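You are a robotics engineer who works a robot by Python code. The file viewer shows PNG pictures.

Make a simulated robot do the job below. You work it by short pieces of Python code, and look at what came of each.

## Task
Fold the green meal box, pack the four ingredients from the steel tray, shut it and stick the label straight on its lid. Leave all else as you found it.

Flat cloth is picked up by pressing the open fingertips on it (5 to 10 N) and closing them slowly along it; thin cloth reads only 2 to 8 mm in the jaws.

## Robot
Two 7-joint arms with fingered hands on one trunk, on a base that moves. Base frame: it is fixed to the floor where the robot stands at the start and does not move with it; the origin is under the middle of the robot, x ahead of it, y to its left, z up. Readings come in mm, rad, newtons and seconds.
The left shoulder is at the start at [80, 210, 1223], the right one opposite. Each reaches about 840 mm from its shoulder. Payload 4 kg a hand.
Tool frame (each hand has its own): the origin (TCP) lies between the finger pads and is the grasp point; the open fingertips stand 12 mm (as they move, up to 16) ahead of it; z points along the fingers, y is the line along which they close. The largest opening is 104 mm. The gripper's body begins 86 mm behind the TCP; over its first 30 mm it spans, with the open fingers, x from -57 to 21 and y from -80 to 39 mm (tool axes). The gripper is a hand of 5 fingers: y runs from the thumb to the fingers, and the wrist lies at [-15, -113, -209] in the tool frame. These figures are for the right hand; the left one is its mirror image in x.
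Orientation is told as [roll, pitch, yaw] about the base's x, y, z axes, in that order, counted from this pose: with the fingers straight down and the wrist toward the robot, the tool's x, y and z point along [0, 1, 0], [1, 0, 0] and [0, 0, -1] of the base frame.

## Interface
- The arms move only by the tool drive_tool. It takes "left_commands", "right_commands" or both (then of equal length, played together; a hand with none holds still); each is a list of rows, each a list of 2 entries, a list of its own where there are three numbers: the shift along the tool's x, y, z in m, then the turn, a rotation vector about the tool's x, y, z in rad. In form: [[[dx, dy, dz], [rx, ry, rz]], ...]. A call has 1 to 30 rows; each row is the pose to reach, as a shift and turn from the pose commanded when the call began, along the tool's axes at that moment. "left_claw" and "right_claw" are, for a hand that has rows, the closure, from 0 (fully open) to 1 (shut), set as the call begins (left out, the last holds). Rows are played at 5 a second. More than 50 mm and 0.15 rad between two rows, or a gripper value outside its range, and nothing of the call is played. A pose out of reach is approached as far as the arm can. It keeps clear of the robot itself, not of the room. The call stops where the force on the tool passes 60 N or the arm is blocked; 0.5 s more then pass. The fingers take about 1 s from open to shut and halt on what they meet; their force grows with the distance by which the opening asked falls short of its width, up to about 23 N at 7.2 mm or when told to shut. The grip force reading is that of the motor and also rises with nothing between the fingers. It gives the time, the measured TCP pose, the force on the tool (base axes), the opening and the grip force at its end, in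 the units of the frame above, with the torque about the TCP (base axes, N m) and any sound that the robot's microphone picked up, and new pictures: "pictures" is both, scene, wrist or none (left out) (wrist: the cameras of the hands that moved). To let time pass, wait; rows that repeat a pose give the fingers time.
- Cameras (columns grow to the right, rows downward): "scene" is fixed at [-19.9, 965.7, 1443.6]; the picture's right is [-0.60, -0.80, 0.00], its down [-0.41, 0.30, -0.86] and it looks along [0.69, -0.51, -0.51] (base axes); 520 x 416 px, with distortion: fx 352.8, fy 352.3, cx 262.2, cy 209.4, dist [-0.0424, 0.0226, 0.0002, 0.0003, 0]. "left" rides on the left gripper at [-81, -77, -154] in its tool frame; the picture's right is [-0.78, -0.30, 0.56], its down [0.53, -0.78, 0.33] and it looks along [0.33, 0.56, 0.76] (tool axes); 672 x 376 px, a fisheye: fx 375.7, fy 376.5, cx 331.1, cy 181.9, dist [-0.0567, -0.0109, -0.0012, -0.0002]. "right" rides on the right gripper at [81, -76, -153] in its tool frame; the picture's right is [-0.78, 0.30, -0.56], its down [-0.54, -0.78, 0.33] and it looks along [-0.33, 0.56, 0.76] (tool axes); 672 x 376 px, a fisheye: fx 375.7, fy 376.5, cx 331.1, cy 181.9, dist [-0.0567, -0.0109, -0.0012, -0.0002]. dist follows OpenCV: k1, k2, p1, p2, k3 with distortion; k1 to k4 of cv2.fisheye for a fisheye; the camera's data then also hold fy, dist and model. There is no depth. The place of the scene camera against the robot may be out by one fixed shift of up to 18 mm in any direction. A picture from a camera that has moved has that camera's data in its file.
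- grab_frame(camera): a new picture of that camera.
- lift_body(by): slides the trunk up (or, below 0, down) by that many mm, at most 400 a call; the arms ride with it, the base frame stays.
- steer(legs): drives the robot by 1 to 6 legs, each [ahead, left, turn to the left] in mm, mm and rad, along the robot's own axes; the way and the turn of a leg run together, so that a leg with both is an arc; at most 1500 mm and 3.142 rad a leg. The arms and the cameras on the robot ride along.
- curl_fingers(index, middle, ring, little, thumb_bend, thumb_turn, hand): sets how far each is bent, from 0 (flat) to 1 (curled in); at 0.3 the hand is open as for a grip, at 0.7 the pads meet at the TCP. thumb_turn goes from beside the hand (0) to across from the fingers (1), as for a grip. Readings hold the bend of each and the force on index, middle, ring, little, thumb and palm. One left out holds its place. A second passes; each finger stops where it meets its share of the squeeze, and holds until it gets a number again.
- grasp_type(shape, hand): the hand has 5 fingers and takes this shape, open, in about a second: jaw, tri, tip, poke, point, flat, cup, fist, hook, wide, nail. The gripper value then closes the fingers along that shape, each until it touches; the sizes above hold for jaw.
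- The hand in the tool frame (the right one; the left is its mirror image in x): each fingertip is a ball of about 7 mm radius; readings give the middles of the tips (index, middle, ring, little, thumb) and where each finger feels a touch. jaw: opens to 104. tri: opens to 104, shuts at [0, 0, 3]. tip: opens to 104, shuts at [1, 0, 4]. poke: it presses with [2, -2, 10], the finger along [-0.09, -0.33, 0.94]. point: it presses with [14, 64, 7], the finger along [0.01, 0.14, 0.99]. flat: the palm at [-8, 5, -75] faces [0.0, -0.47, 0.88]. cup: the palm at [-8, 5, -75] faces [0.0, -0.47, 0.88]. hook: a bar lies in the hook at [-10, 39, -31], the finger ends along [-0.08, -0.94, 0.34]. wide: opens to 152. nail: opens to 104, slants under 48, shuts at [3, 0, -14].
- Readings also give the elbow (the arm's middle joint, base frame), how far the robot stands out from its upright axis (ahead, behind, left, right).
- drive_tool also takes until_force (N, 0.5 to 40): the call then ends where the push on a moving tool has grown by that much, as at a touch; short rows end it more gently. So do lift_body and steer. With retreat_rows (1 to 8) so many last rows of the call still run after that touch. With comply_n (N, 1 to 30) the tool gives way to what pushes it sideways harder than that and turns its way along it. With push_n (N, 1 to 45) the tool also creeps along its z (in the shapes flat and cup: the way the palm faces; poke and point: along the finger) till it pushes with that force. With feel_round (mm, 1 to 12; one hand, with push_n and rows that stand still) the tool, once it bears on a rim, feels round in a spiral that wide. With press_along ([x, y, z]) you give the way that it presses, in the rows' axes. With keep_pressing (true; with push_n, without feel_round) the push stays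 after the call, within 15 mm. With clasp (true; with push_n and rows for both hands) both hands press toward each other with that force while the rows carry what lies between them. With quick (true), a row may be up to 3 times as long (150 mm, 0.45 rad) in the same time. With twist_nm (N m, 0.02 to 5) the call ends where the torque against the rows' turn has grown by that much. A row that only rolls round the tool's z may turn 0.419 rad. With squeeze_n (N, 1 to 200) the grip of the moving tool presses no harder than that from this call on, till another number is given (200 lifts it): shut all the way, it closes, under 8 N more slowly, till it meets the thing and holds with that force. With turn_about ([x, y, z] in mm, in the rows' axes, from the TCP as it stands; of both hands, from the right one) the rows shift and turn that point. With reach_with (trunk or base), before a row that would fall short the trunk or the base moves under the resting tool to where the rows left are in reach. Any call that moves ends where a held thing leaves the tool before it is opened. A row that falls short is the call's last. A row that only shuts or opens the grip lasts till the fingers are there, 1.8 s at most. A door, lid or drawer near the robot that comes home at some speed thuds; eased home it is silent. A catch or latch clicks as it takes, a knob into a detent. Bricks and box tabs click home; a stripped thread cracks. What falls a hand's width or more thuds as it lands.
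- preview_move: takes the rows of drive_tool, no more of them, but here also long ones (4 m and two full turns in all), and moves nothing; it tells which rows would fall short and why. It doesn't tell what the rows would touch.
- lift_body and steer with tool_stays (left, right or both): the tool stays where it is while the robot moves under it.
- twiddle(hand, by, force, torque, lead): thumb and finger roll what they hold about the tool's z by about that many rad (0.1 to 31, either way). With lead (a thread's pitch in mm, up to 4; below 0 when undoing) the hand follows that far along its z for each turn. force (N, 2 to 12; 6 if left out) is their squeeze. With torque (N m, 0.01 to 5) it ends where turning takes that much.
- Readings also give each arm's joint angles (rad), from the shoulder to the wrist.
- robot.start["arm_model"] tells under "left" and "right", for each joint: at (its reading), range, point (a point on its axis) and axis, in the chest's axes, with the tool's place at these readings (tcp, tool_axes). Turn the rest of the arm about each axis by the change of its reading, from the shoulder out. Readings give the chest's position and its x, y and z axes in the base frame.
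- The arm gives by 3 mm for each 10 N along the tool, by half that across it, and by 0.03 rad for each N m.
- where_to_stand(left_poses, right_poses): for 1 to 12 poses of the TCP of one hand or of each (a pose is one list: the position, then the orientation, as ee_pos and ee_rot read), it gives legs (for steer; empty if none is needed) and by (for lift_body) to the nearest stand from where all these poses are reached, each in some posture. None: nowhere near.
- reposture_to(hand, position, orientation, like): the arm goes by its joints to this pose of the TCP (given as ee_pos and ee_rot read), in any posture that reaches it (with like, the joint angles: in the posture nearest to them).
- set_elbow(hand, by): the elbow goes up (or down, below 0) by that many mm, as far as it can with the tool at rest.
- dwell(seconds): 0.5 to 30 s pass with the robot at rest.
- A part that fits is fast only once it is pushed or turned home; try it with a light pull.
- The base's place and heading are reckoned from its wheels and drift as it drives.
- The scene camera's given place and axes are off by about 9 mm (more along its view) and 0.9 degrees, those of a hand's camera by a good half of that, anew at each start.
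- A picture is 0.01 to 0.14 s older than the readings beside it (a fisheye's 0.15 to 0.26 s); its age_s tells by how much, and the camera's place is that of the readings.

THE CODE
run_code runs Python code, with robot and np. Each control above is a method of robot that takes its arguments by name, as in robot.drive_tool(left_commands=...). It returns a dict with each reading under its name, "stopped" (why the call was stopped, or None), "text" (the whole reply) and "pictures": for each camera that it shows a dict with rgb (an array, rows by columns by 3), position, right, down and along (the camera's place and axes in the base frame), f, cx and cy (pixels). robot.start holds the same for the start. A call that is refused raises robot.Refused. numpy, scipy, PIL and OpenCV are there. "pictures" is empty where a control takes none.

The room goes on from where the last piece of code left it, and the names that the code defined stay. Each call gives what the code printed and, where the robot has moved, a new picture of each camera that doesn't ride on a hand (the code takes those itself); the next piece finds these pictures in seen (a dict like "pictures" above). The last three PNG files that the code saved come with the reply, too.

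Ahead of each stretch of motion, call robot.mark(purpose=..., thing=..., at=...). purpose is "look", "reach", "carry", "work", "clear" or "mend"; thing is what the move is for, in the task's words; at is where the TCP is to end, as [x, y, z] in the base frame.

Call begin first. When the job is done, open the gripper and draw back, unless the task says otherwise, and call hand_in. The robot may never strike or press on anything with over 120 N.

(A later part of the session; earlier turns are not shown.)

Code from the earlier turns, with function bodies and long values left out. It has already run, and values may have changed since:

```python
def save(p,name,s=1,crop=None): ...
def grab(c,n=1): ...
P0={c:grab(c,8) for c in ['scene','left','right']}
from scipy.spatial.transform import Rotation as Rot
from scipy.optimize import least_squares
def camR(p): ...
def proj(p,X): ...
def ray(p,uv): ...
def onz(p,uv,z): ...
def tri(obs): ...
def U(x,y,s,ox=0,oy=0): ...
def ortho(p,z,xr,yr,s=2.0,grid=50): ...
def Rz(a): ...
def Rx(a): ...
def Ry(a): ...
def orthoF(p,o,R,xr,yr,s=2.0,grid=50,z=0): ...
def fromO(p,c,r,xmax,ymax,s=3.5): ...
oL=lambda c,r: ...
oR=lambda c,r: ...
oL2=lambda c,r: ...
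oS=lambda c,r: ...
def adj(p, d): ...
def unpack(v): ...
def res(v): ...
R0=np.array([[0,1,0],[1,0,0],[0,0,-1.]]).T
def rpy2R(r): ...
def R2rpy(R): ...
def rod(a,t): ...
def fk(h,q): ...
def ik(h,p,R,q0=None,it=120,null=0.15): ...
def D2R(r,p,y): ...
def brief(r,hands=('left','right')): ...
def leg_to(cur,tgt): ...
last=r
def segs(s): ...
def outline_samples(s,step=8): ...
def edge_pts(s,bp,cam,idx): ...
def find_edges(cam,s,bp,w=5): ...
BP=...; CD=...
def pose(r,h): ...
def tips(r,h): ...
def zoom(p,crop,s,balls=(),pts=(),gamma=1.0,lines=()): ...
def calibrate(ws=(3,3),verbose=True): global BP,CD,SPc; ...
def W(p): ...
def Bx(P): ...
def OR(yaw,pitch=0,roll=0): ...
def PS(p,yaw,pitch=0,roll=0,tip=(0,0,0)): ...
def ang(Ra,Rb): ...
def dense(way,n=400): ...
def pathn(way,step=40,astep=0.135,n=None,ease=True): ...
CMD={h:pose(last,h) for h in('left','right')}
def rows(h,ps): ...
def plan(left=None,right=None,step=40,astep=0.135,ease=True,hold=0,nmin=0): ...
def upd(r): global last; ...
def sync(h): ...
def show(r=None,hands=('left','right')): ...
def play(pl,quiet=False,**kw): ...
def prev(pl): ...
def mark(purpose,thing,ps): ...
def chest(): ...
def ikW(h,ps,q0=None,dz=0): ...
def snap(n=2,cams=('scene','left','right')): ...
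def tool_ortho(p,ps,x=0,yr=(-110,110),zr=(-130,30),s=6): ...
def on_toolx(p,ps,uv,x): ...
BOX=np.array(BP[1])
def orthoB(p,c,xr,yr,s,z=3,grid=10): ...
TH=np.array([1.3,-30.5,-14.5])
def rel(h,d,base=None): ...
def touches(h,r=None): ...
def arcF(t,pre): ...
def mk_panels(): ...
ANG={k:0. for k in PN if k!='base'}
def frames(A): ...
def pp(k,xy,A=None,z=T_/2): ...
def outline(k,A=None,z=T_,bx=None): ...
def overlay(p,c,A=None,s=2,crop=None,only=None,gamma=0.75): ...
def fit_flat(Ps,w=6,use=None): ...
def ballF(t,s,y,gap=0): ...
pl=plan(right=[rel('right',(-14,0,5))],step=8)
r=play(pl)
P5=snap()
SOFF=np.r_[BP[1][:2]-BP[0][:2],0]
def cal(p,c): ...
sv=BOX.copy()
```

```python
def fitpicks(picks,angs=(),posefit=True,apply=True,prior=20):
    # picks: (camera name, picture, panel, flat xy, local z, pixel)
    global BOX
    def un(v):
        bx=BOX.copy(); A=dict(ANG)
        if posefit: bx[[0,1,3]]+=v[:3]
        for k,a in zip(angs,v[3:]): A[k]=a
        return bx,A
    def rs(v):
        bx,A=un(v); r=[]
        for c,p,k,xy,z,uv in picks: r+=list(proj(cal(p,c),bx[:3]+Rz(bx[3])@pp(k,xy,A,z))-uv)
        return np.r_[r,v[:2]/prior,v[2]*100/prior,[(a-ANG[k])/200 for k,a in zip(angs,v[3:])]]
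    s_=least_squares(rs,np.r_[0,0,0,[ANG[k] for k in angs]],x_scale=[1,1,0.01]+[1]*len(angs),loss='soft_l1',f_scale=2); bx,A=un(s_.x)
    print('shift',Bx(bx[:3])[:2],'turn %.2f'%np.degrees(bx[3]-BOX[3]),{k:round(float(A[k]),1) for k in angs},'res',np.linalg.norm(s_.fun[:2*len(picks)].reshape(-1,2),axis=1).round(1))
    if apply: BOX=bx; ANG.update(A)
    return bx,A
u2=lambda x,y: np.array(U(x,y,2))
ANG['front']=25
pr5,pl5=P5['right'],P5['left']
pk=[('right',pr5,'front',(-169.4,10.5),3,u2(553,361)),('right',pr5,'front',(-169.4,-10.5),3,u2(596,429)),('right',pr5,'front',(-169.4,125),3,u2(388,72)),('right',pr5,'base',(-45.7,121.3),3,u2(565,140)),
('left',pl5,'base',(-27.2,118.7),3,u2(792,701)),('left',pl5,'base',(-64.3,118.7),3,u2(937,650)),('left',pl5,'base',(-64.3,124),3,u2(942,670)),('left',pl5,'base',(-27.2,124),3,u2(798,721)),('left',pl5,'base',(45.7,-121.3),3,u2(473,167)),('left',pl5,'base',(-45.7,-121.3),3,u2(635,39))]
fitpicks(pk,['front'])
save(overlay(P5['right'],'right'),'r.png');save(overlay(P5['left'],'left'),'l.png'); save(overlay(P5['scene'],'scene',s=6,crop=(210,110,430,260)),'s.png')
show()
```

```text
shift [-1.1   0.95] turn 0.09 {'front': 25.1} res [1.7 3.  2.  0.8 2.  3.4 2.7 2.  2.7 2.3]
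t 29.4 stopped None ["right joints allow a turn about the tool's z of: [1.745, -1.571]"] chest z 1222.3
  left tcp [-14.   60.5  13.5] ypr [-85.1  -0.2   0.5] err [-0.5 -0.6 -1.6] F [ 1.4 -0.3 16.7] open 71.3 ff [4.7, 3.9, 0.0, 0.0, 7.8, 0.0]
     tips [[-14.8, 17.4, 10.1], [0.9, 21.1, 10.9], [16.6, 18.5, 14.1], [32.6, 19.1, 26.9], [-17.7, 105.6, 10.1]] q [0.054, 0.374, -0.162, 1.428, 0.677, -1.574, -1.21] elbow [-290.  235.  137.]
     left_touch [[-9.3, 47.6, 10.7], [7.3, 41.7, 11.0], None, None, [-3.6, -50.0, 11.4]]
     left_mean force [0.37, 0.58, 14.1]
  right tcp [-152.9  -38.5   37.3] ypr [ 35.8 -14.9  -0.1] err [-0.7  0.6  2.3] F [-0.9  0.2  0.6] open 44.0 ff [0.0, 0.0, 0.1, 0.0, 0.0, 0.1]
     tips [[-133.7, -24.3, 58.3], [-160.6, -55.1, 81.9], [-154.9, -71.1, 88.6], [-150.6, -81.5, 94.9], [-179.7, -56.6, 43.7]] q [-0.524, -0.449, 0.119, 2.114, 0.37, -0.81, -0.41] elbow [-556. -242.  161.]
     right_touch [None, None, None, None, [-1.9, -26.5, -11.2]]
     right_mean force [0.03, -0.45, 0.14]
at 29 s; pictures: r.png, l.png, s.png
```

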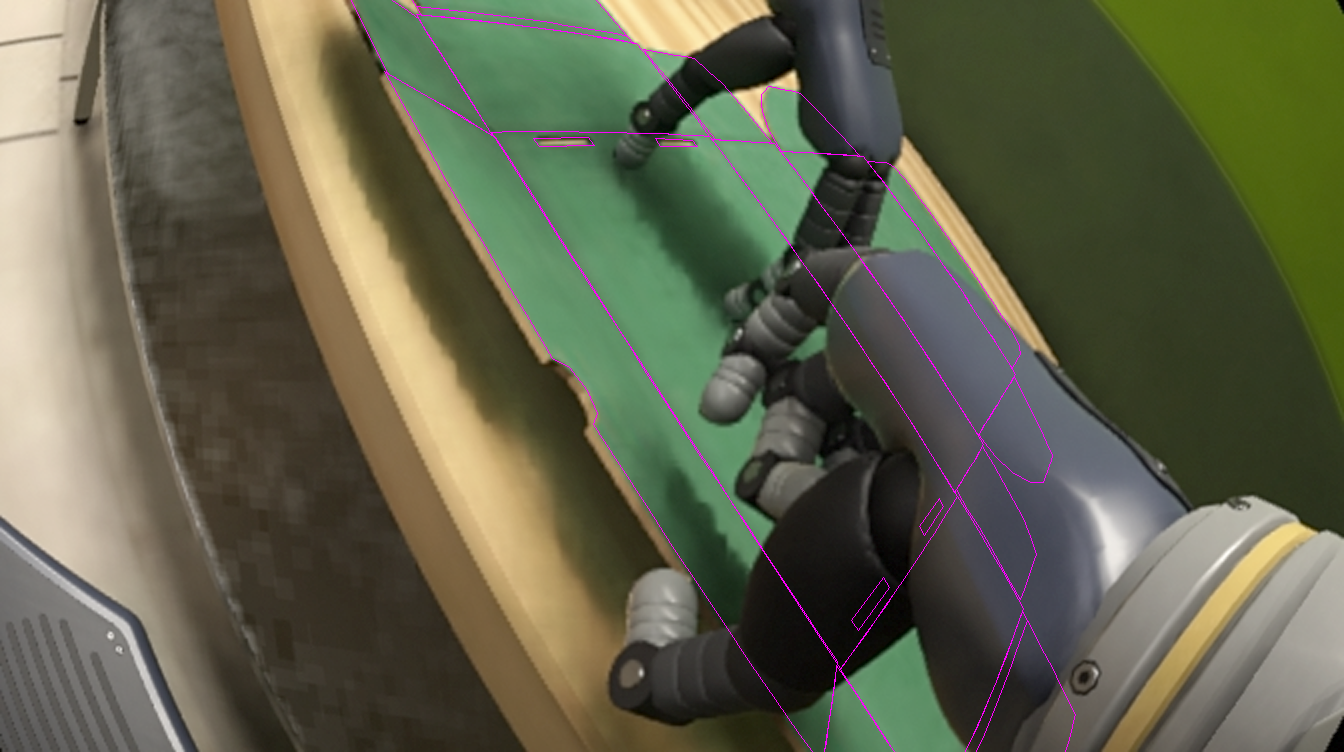

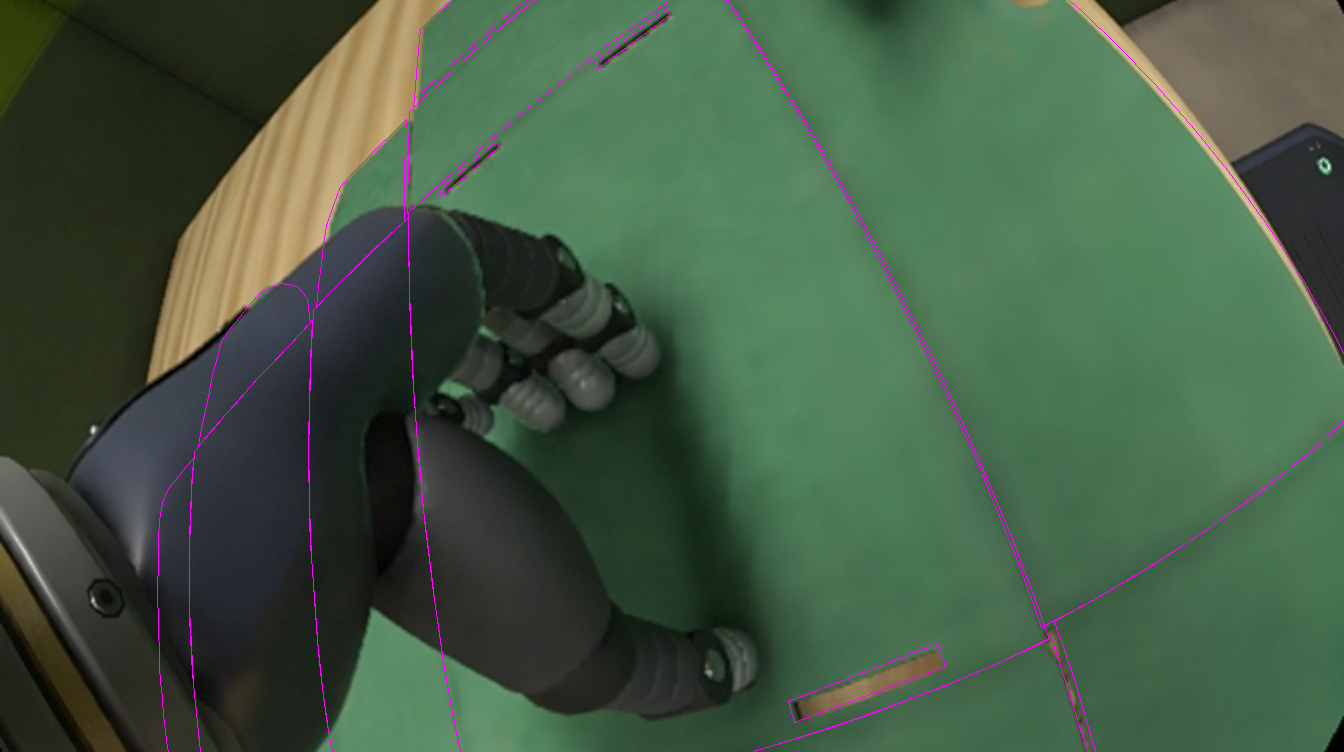

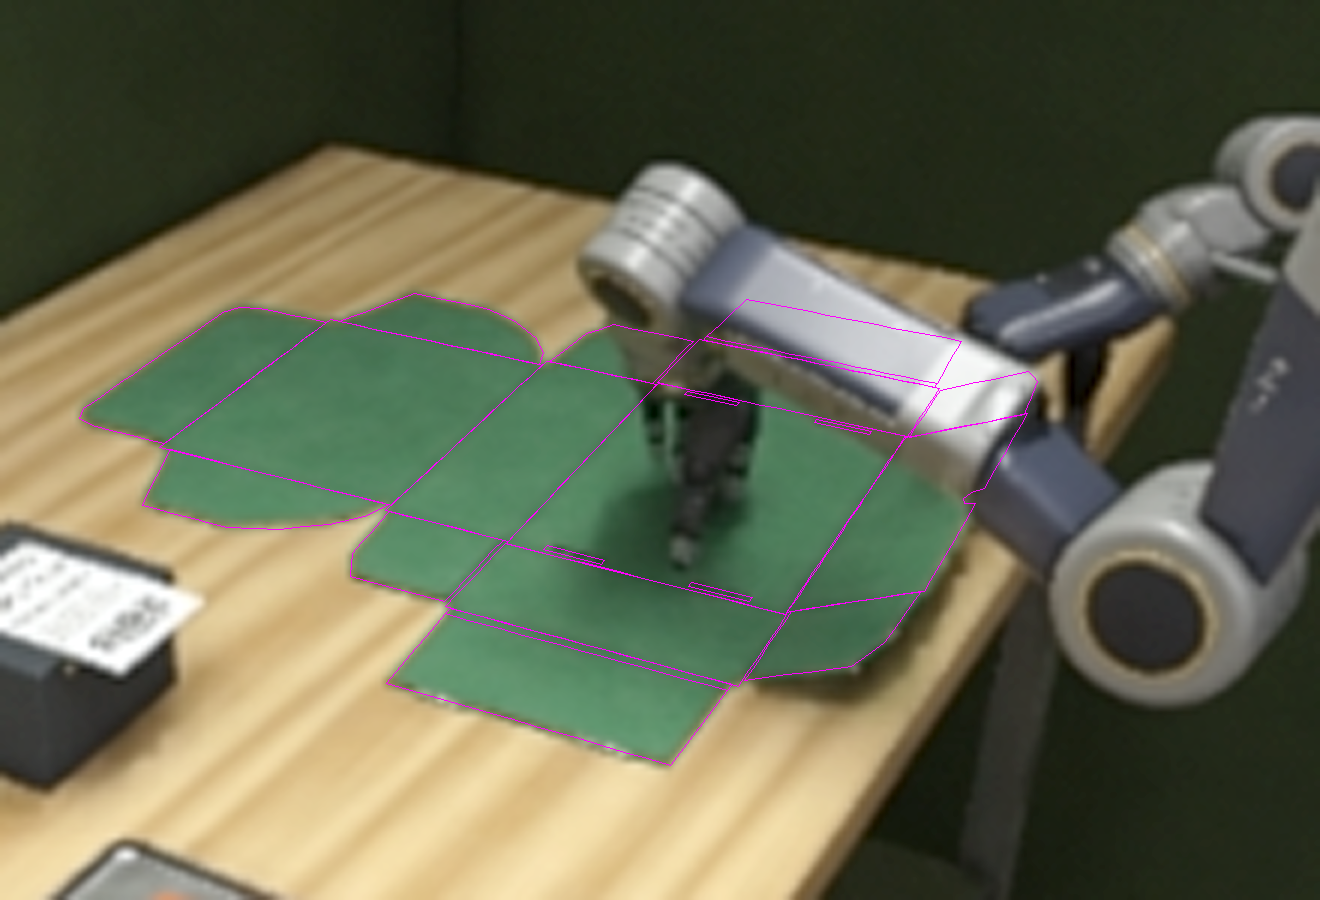

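```python
def show(r=None,hands=('left','right')):
    r=r or last
    known=('time_s','left_','right_','trunk','robot x','stands','chest','left joints','right joints')
    print('t',r['time_s'],'stopped',r['stopped'],[l for l in r['text'].split('\n') if not l.startswith(known) and not l.startswith('stopped')])
    for h in hands:
        if h+'_ee_pos' not in r: continue
        p,R=pose(r,h); e=Rot.from_matrix(Rz(-BOX[3])@R@R0.T).as_euler('ZYX',degrees=True)
        print(' ',h,'tcp',Bx(p).round(1),'ypr',e.round(1),'err',(Bx(p)-Bx(CMD[h][0])).round(1),'F',(np.array(r[h+'_force'])@Rz(BOX[3])).round(1),'open',r[h+'_opening'],'ff',r.get(h+'_finger forces'))
        print('     tips',Bx(tips(r,h)).round(1).tolist(),'q',r[h+'_joint angles'],'elbow',Bx(r[h+'_elbow']).round(0))
        if h+'_mean force' in r['text']: print('     mean F',(np.array(r[h+'_mean force'])@Rz(BOX[3])).round(2))
        if h+'_touch' in r['text']: touches(h,r)
sync('left')
pl=plan(left=[rel('left',(4,0,9)),PS((20,46,24),-90),PS((22,45,15),-90)],right=[PS((-180,-85,24),26,-15,tip=TH),PS((-170,-92,18),25,-15,tip=TH),PS(ballF(25,70,-95,2),25,-15,tip=TH)],step=16)
mark('reach','green meal box',pl['left'][-1])
r=play(pl,left_claw=0.05)
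r=play({'left':[CMD['left']]*4},push_n=18,keep_pressing=True)
```

```text
t 31.0 stopped None []
  left tcp [19.6 45.2 12.8] ypr [-90.2  -1.    0.2] err [-2.4  0.2 -2.2] F [-2.7  3.3 12.7] open 94.4 ff [0.0, 11.5, 0.0, 0.0, 0.7, 0.0]
     tips [[12.7, -10.1, 9.2], [28.2, -9.7, 10.8], [48.2, -11.2, 13.4], [61.1, -6.8, 31.4], [19.9, 103.2, 9.9]] q [0.026, 0.525, -0.169, 1.211, 0.73, -1.559, -1.299] elbow [-253.  228.  153.]
   touches left [(1, [29.6, -12.0, 2.5], 'off', [1.4, -2.3, -8.4]), (4, [19.6, 103.5, 3.2], 'off', [-0.3, 0.3, -6.6])]
  right tcp [-125.7  -80.7   15. ] ypr [ 25.2 -14.8   0.2] err [-1.1  1.5  0.5] F [-0.6  0.1 -0.2] open 44.0 ff [0.0, 0.0, 0.0, 0.0, 0.1, 0.1]
     tips [[-104.1, -70.3, 35.9], [-136.1, -95.8, 59.6], [-133.4, -112.6, 66.1], [-131.1, -123.7, 72.4], [-155.3, -93.7, 21.4]] q [-0.445, -0.433, 0.157, 2.033, 0.342, -0.731, -0.347] elbow [-560. -229.  157.]
t 32.2 stopped None []
  left tcp [19.7 45.5 13.1] ypr [-90.5  -1.5   0.3] err [0. 0. 0.] F [-5.5  6.4 19.3] open 92.5 ff [0.0, 17.0, 0.0, 0.0, 1.3, 0.0]
     tips [[12.6, -9.8, 9.9], [30.1, -10.3, 10.2], [48.0, -11.1, 14.2], [61.6, -7.2, 32.0], [20.7, 101.5, 9.4]] q [0.028, 0.525, -0.168, 1.206, 0.738, -1.557, -1.309] elbow [-250.  230.  154.]
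     mean F [-4.54  4.35 17.22]
   touches left [(1, [29.2, -13.0, 2.9], 'off', [-0.9, -2.7, -7.3]), (4, [18.6, 103.9, 2.0], 'off', [-2.0, 2.4, -7.5])]
at 32 s; pictures: scene
```

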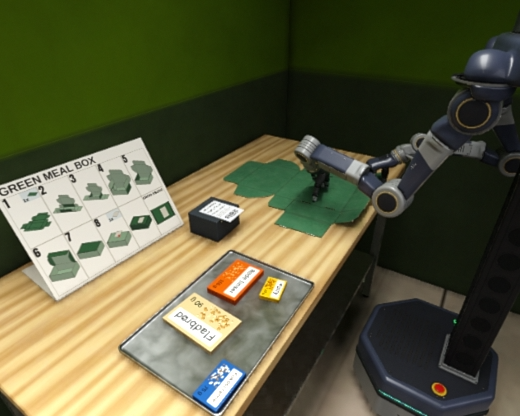

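```python
def sync(h,load=True):
    p,R=pose(last,h)
    if load:
        f=R.T@np.array(last[h+'_force']); tq=np.array(last[h+'_wrist_torque'])
        if np.linalg.norm(f)>1.5: p=p-R@(f*[0.15,0.15,0.3]); R=Rot.from_rotvec(-0.03*tq).as_matrix()@R
    CMD[h]=(p,R)
def turn(ps,axis,deg,about):
    Rj=rod(Rz(BOX[3])@np.array(axis,float),np.radians(deg)); c=W(about); return (c+Rj@(ps[0]-c),Rj@ps[1])
sync('left'); tg=turn(rel('left',(-2,1.5,0)),(1,0,0),-1.6,(25,20,3))
mark('work','green meal box',tg)
r=play({'left':[tg]*4},push_n=18,keep_pressing=True)
```

```text
t 33.5 stopped None []
  left tcp [20.3 45.9 12.5] ypr [-90.1  -1.1   0.3] err [ 0.1 -0.1  5.1] F [ 1.  -1.3 17.1] open 93.7 ff [0.0, 5.1, 0.0, 0.1, 11.5, 0.1]
     tips [[13.5, -9.4, 8.9], [32.5, -13.1, 10.0], [48.9, -10.5, 13.2], [62.4, -6.7, 31.1], [20.2, 99.4, 9.6]] q [0.031, 0.52, -0.169, 1.218, 0.73, -1.557, -1.302] elbow [-248.  232.  152.]
     mean F [-0.9  -0.64 17.6 ]
   touches left [(1, [29.0, -17.0, 2.7], 'off', [-3.5, -3.9, -7.2]), (4, [16.6, 105.7, 2.2], 'off', [-3.5, 6.3, -7.3])]
at 34 s; pictures: scene
```

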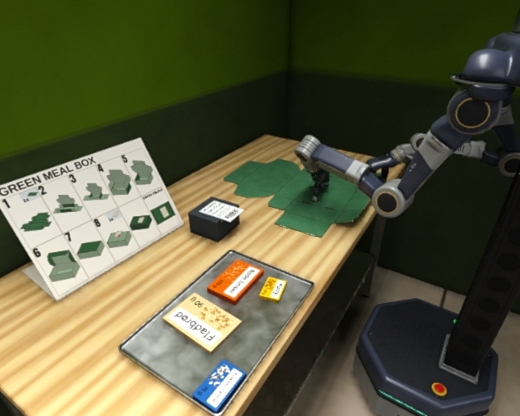

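```python
def wF(t): 
    f=(t-25)/110; return PS(ballF(t,72-9*f,-95),25-15*f,-15,tip=TH)
mark('work','green meal box front wall',wF(135))
r=play({'right':[wF(t) for t in(29,37,47,58,69,80,88,92,92)]}); show(r,['left'])
r=play({'right':[wF(t) for t in(98,108,118,128,135,135)]}); show(r,['left'])
P6=snap()
ANG['front']=135
save(overlay(P6['right'],'right'),'r.png');save(overlay(P6['left'],'left'),'l.png'); save(overlay(P6['scene'],'scene',s=6,crop=(210,110,430,260)),'s.png')
```

```text
t 35.8 stopped None []
  right tcp [-62.8 -88.2  62.3] ypr [ 15.5 -15.3   0.2] err [-0.9 -1.   0.1] F [-3.8  0.9 -1.8] open 43.8 ff [0.1, 0.0, 0.1, 0.1, 3.8, 0.1]
     tips [[-39.9, -81.7, 83.4], [-75.9, -101.5, 106.8], [-76.2, -118.5, 113.3], [-75.8, -129.8, 119.5], [-94.1, -94.5, 69.2]] q [-0.374, -0.183, 0.089, 2.037, 0.093, -0.948, -0.089] elbow [-495. -205.  132.]
   touches right [(4, [-86.0, -97.4, 62.5], 'off', [8.1, -2.9, -6.6])]
t 35.8 stopped None []
  left tcp [19.2 45.6 12.2] ypr [-89.7  -1.4   0.5] err [-0.9 -0.5  4.8] F [-0.7 -2.5 18.2] open 93.3 ff [0.1, 7.5, 0.0, 0.0, 10.2, 0.0]
     tips [[12.9, -9.8, 8.9], [31.0, -9.0, 10.0], [48.3, -10.6, 13.4], [62.3, -8.0, 32.5], [19.5, 100.0, 9.4]] q [0.03, 0.518, -0.168, 1.216, 0.733, -1.552, -1.302] elbow [-248.  232.  152.]
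   touches left [(1, [27.5, -11.7, 1.7], 'off', [-3.4, -2.7, -8.3]), (4, [15.5, 107.1, 1.5], 'off', [-4.0, 7.1, -7.9])]
t 37.4 stopped None []
  right tcp [-18.2 -90.6  48.4] ypr [ 10.2 -15.1   0.3] err [-2.  -0.1  1.7] F [-3.5 -0.7  1.6] open 43.8 ff [0.0, 0.0, 0.0, 0.0, 3.4, 0.0]
     tips [[5.2, -86.3, 69.4], [-32.4, -102.6, 92.9], [-34.2, -119.5, 99.4], [-34.9, -130.9, 105.7], [-50.2, -94.9, 55.3]] q [-0.367, -0.047, 0.073, 1.878, -0.017, -0.922, 0.03] elbow [-453. -189.  124.]
   touches right [(4, [-42.3, -97.0, 48.7], 'off', [7.9, -2.1, -6.6])]
t 37.4 stopped None []
  left tcp [20.4 45.8 12.4] ypr [-89.7  -1.2   0.5] err [ 0.3 -0.2  5. ] F [ 0.5 -0.9 18.6] open 92.1 ff [0.0, 6.8, 0.0, 0.0, 11.3, 0.0]
     tips [[14.1, -9.5, 8.9], [31.7, -10.4, 9.4], [49.5, -10.3, 13.3], [63.5, -7.9, 32.5], [20.7, 100.3, 9.9]] q [0.031, 0.52, -0.168, 1.218, 0.73, -1.553, -1.3] elbow [-248.  232.  152.]
   touches left [(1, [28.7, -13.0, 2.4], 'off', [-2.9, -2.6, -7.0]), (4, [15.8, 106.9, 1.8], 'off', [-4.9, 6.6, -8.1])]
at 37 s; pictures: scene, r.png, l.png, s.png
```

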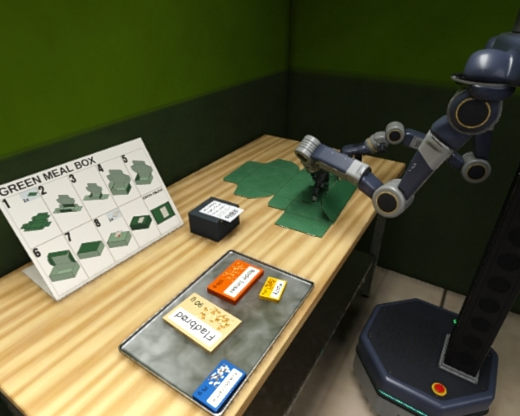

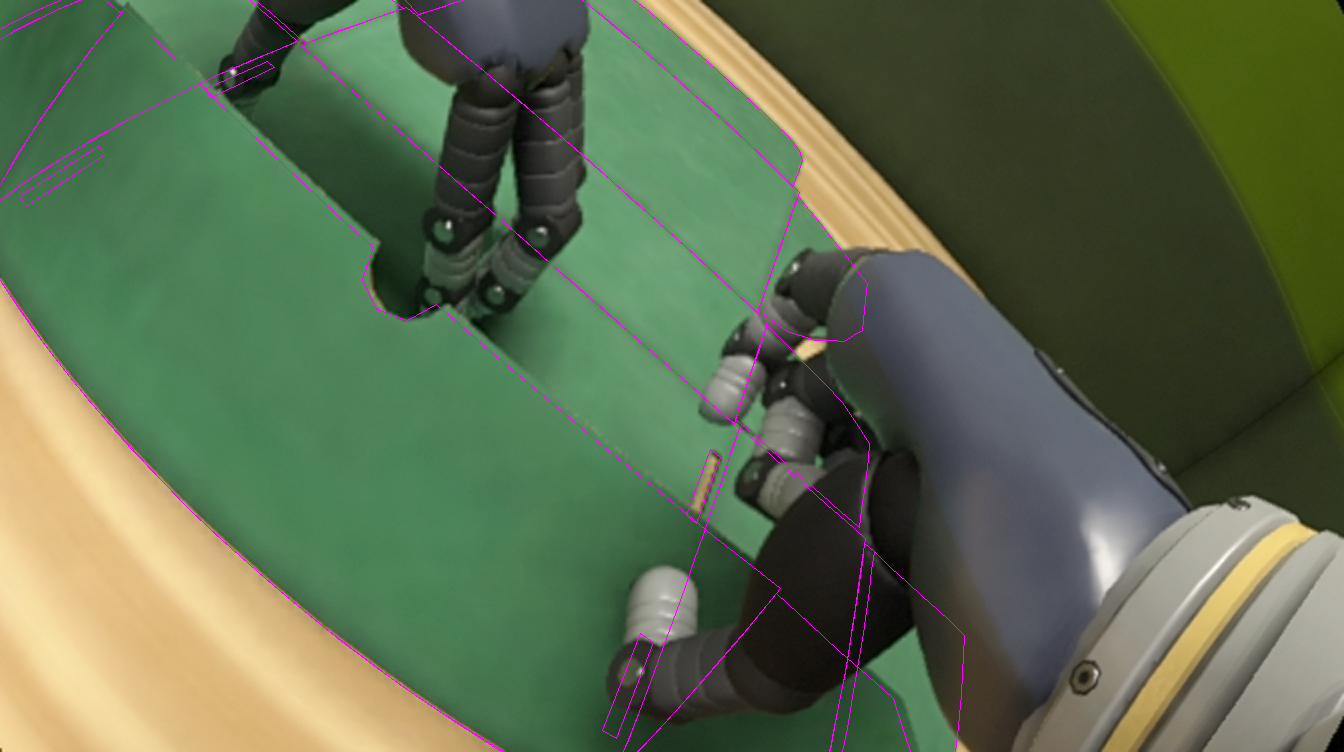

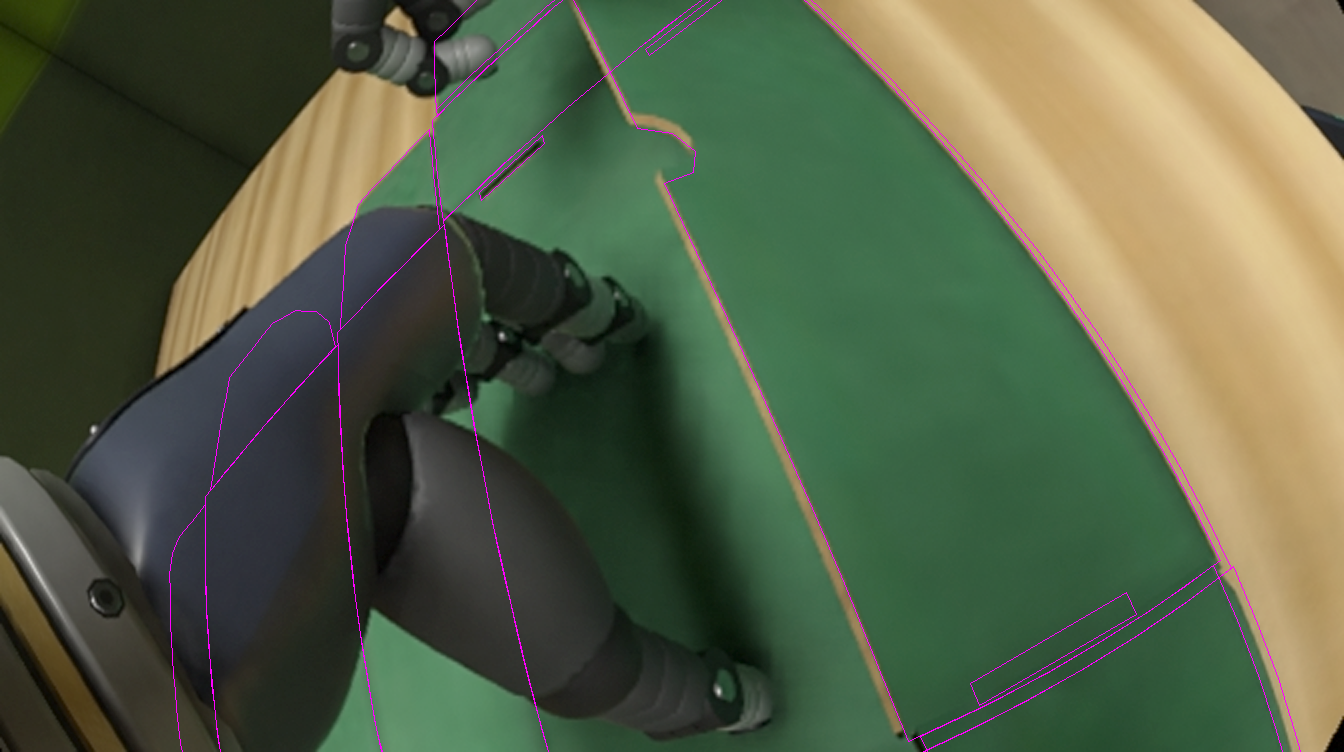

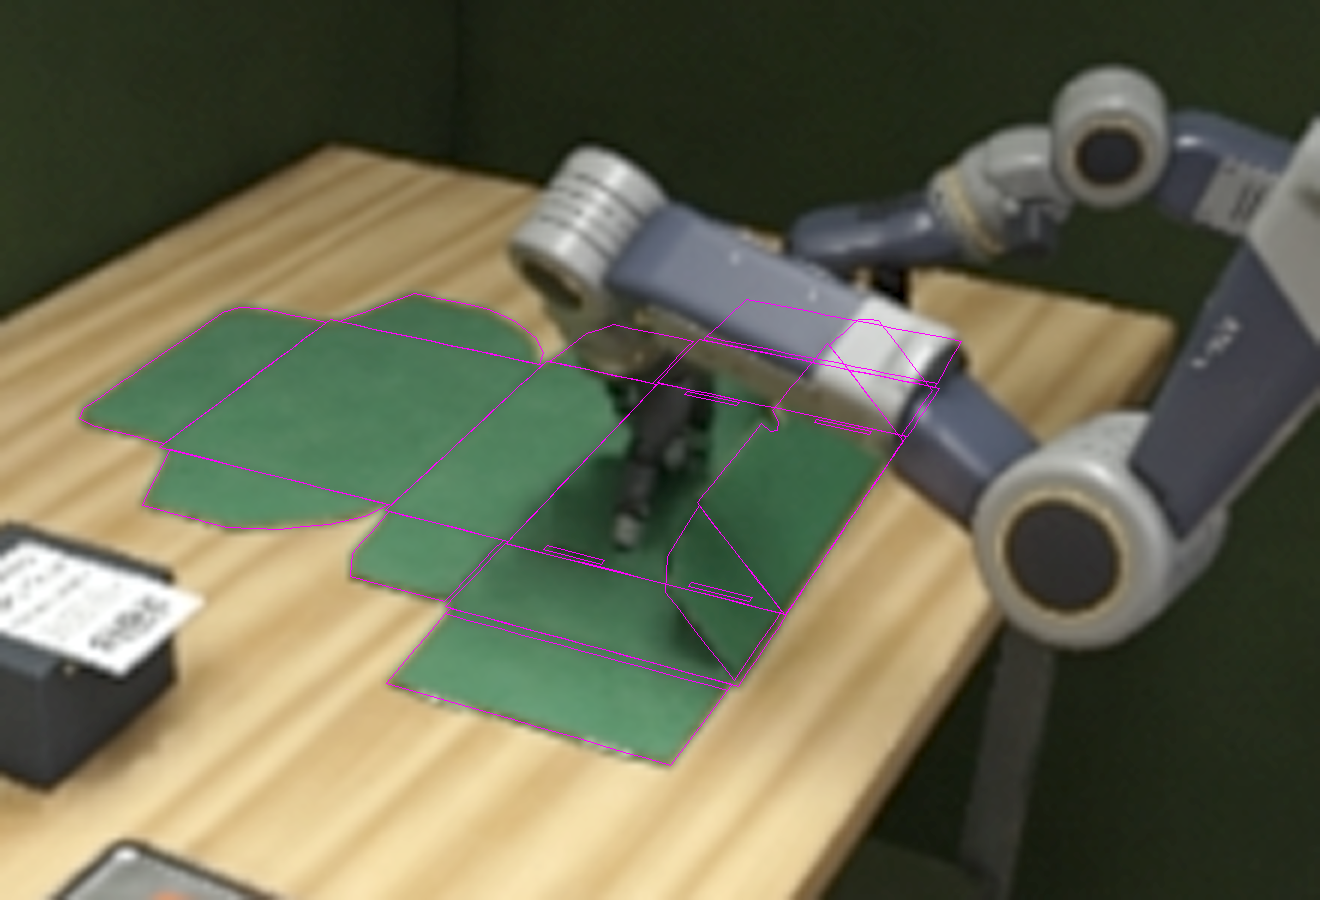

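```python
def wF2(t,s=66,y=-95): return PS(ballF(t,s,y),14,-15,tip=TH)
mark('clear','green meal box front wall',wF2(76))
r=play({'right':[wF2(129,63),wF2(116,64),wF2(102,65),wF2(88,66,-98),wF2(76,66,-104)]}); 
P6=snap()
ANG['front']=92
save(overlay(P6['right'],'right'),'r.png');save(overlay(P6['left'],'left'),'l.png'); save(overlay(P6['scene'],'scene',s=6,crop=(210,110,430,260)),'s.png')
```

```text
t 39.4 stopped None []
  right tcp [-77.4 -99.   56.8] ypr [ 13.9 -15.    0.2] err [ 2.2 -1.7 -0.3] F [-0.2 -1.1  1. ] open 43.8 ff [0.1, 0.0, 0.1, 0.1, 0.8, 0.0]
     tips [[-54.3, -93.1, 77.8], [-90.7, -111.8, 101.4], [-91.4, -128.8, 107.9], [-91.3, -140.1, 114.2], [-110.3, -105.3, 63.6]] q [-0.354, -0.257, 0.084, 2.072, 0.082, -0.909, -0.072] elbow [-515. -203.  138.]
   touches right [(4, [-103.1, -105.7, 64.9], 'off', [7.2, -0.4, 1.3])]
at 40 s; pictures: scene, r.png, l.png, s.png
```

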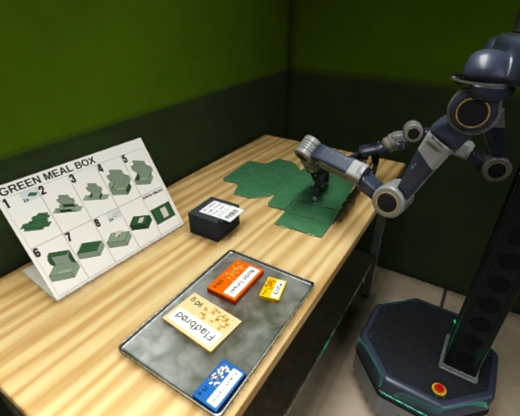

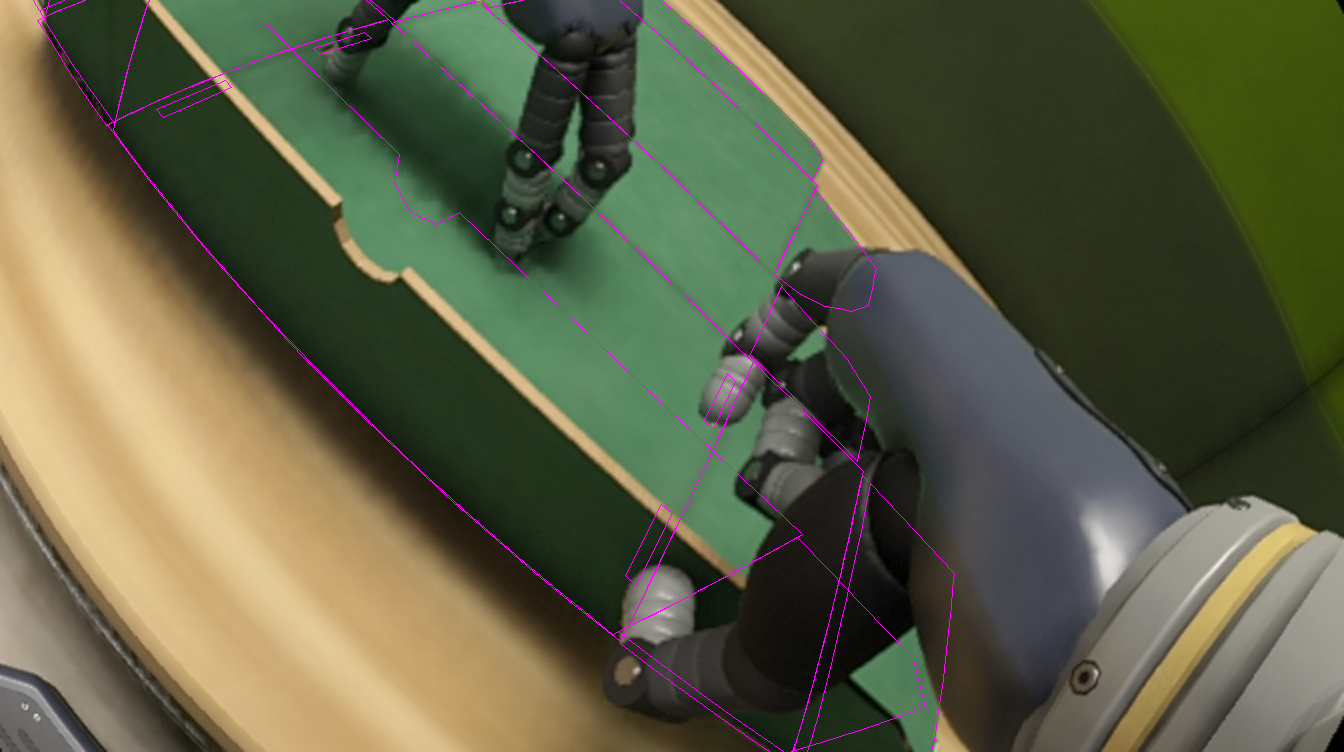

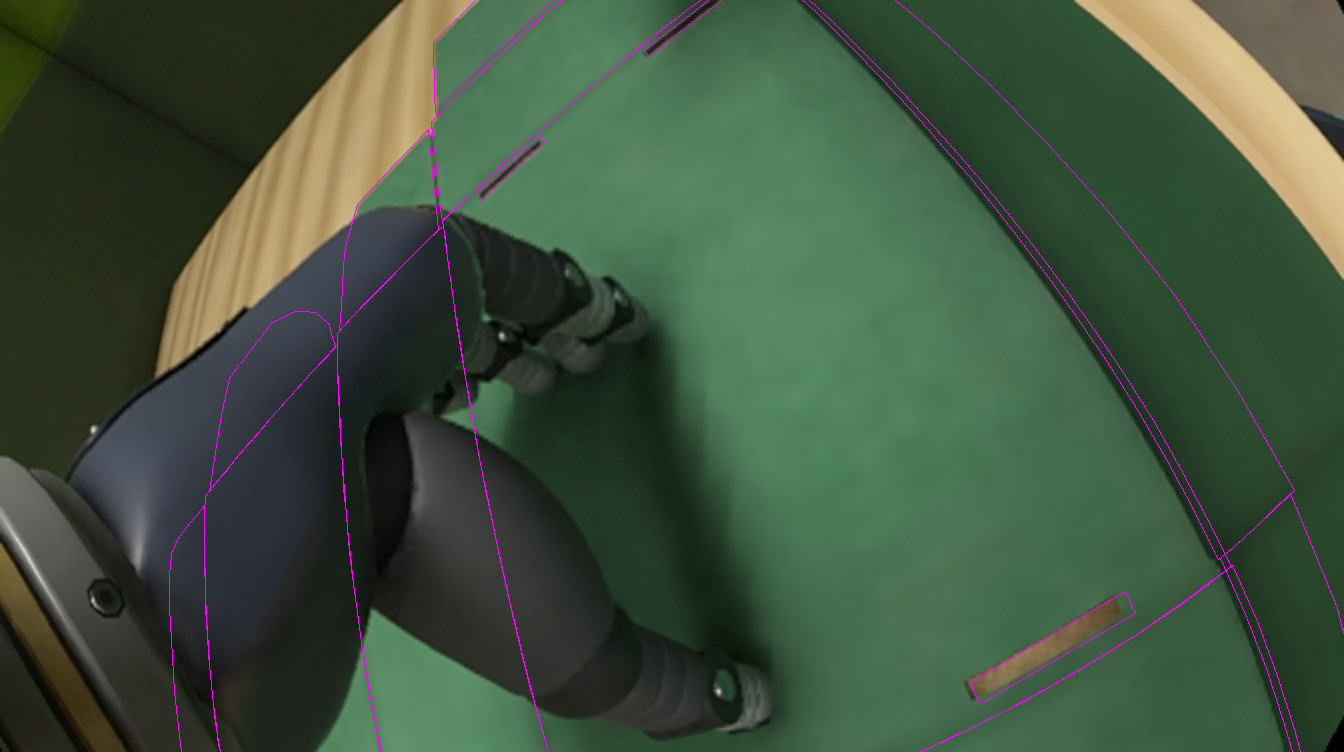

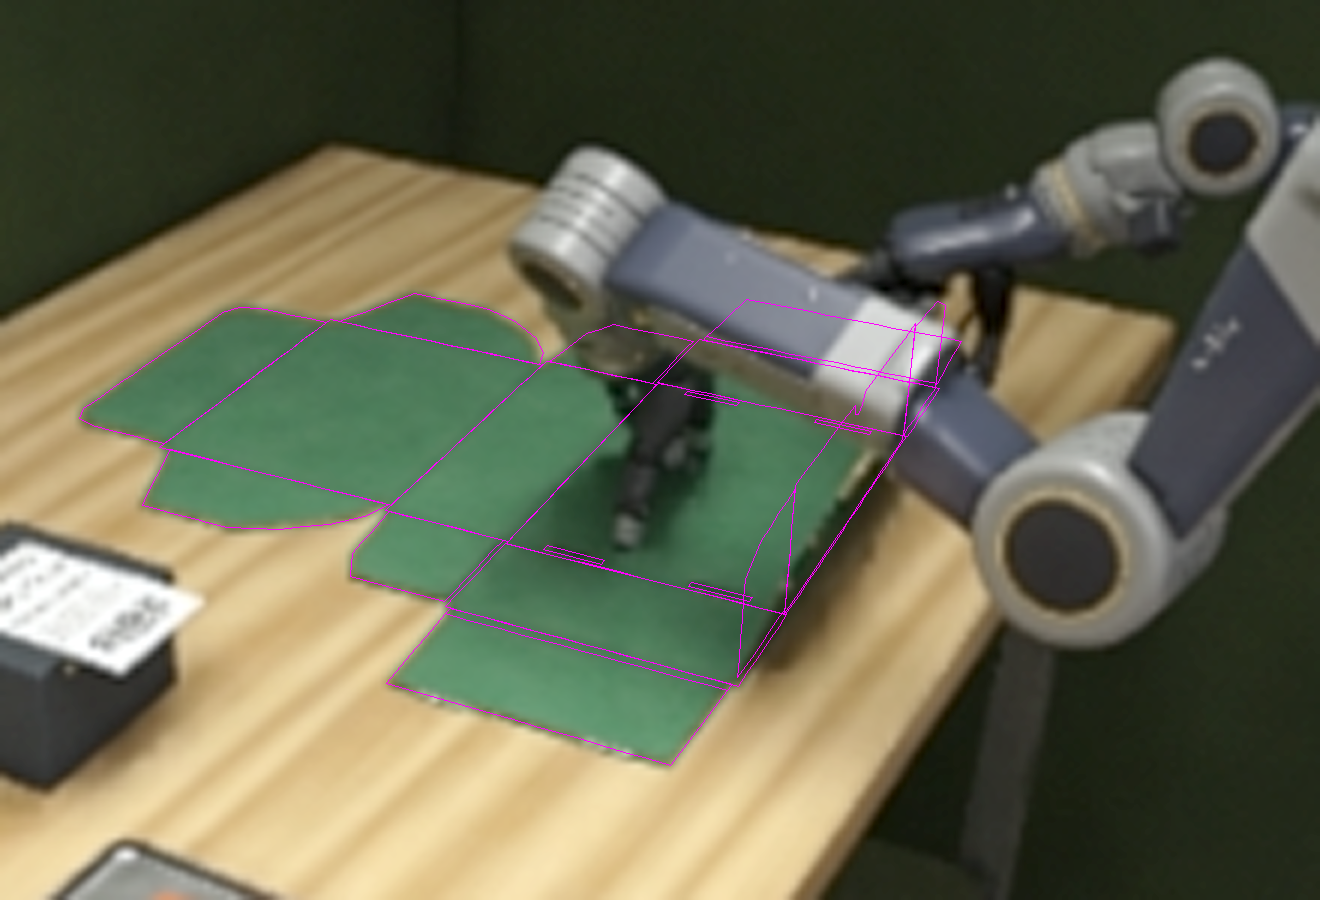

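```python
mark('clear','green meal box front wall',wF2(50))
r=play({'right':[wF2(68,66,-104),wF2(57,66,-104),wF2(50,66,-104)]}); 
P6=snap()
ANG['front']=62
save(overlay(P6['right'],'right',only=['base','front']),'r.png'); save(overlay(P6['scene'],'scene',s=6,crop=(210,110,430,260)),'s.png')
```

```text
t 40.6 stopped None []
  right tcp [-105.5  -99.2   40. ] ypr [ 14.1 -15.1   0.1] err [-1.4 -1.9  0.2] F [-0.1  0.4  1.1] open 43.9 ff [0.1, 0.0, 0.0, 0.1, 0.0, 0.0]
     tips [[-82.4, -93.2, 61.0], [-118.8, -111.9, 84.6], [-119.5, -128.9, 91.1], [-119.4, -140.2, 97.4], [-137.3, -105.8, 46.8]] q [-0.354, -0.377, 0.056, 2.089, 0.056, -0.805, -0.044] elbow [-544. -215.  153.]
at 41 s; pictures: scene, r.png, s.png
```

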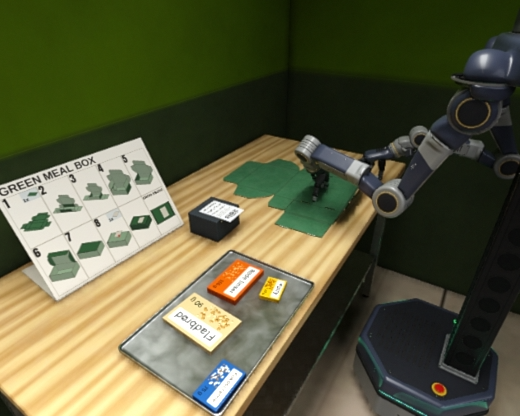

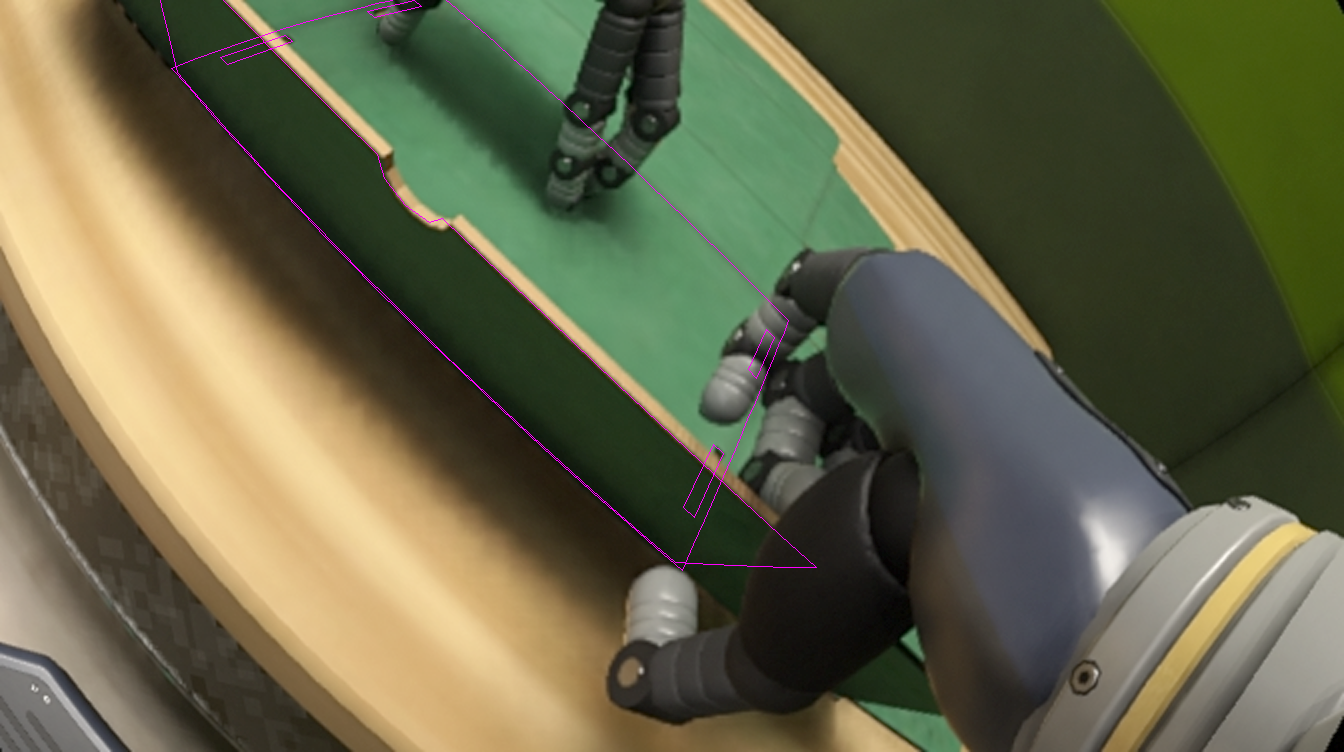

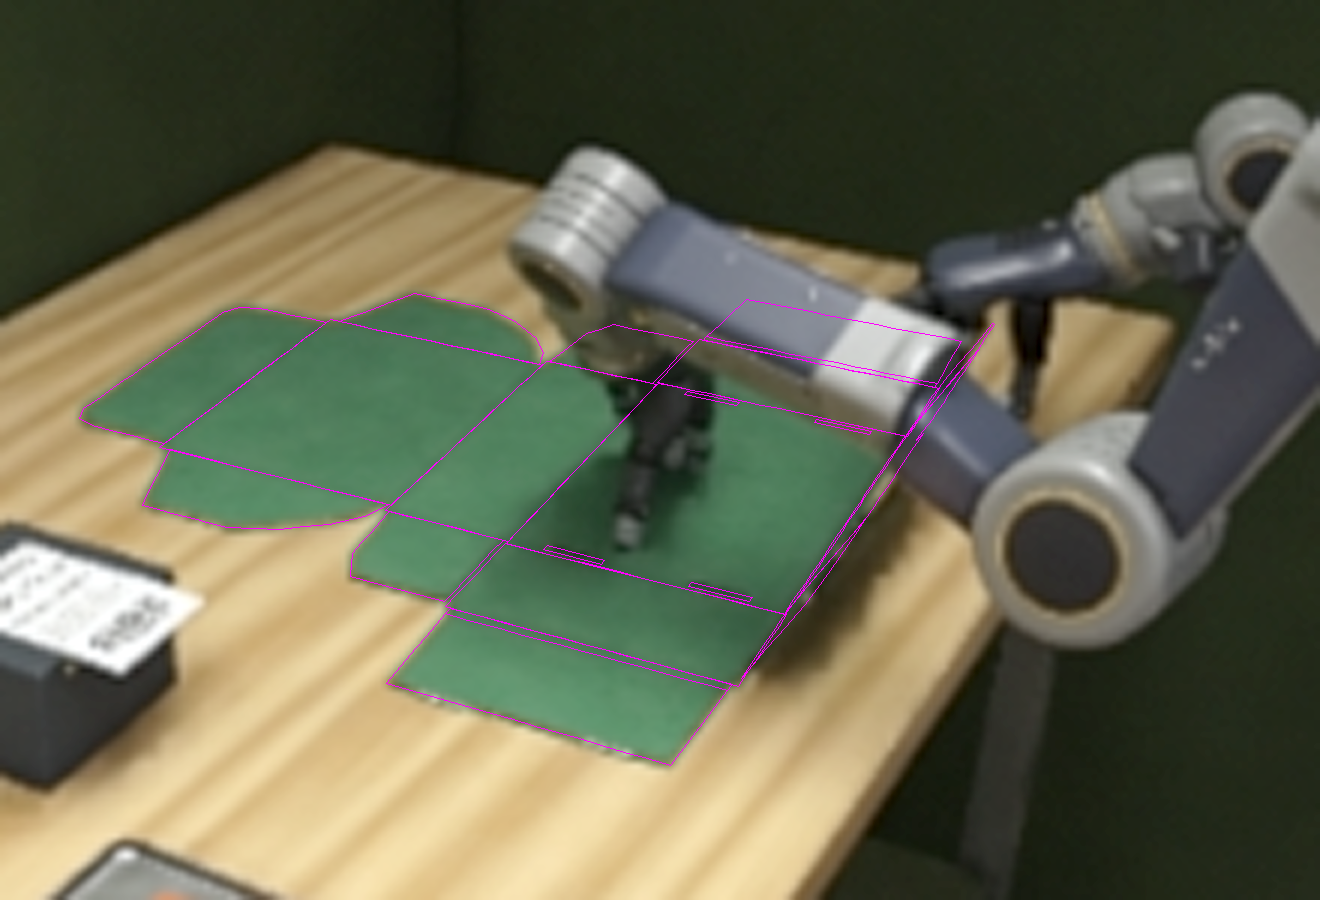

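```python
def wF3(t):
    return PS(ballF(t,np.interp(t,[60,180],[70,60]),-102),np.interp(t,[60,180],[14,6]),-15,tip=TH)
mark('work','green meal box front wall',wF3(176))
r=play({'right':[wF3(t) for t in(58,72,90,108,126,142,156,165,170)]}); 
r=play({'right':[wF3(t) for t in(173,176,179,182)]},until_force=6); show(r,['left'])
P6=snap()
ANG['front']=176
save(overlay(P6['right'],'right',only=['base','front']),'r.png'); save(overlay(P6['left'],'left',only=['base','front']),'l.png')
```

```text
t 43.1 stopped None []
  right tcp [  2.5 -97.5  34.4] ypr [  6.8 -15.6   0.2] err [-3.4 -0.4  8.9] F [-14.5  -1.8  28.7] open 42.5 ff [0.0, 0.1, 0.0, 0.0, 33.2, 0.0]
     tips [[26.0, -94.5, 55.6], [-12.7, -108.6, 78.8], [-15.5, -125.4, 85.3], [-16.9, -136.6, 91.6], [-27.8, -100.7, 42.5]] q [-0.33, 0.003, 0.049, 1.773, -0.07, -0.866, 0.089] elbow [-438. -187.  122.]
   touches right [(4, [-19.4, -103.7, 36.0], 'off', [8.4, -3.0, -6.5])]
t 44.1 stopped stopped in row 1 (right hand): the force on the tool changed by as much as was asked; the commanded pose now lies on the row's line, as far along as the tool got []
  right tcp [  6.9 -98.6  38.3] ypr [  6.3 -15.    0.2] err [-0.9 -0.4  3.3] F [-3.3 -2.6 11. ] open 46.7 ff [0.0, 0.0, 0.1, 0.1, 10.6, 0.0]
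     tips [[30.6, -95.8, 59.3], [-8.0, -109.5, 82.9], [-10.9, -126.3, 89.4], [-12.3, -137.5, 95.7], [-28.6, -100.4, 43.7]] q [-0.328, 0.023, 0.047, 1.784, -0.079, -0.902, 0.096] elbow [-435. -184.  122.]
   touches right [(4, [-21.0, -103.4, 36.0], 'off', [7.6, -3.0, -7.7])]
t 44.1 stopped stopped in row 1 (right hand): the force on the tool changed by as much as was asked; the commanded pose now lies on the row's line, as far along as the tool got []
  left tcp [21.9 46.4 12.6] ypr [-90.3  -1.4   0.8] err [1.8 0.3 5.2] F [ 2.2  0.7 19.9] open 92.7 ff [0.0, 10.9, 0.1, 0.0, 9.0, 0.0]
     tips [[15.0, -8.9, 9.2], [30.7, -10.2, 10.6], [50.4, -10.1, 13.9], [64.4, -7.7, 33.1], [21.1, 102.8, 9.2]] q [0.031, 0.524, -0.168, 1.21, 0.733, -1.552, -1.312] elbow [-250.  232.  150.]
   touches left [(1, [29.7, -11.9, 3.3], 'off', [-0.9, -1.7, -7.3]), (4, [19.0, 108.0, 2.6], 'off', [-2.1, 5.2, -6.7])]
at 44 s; pictures: scene, r.png, l.png
```

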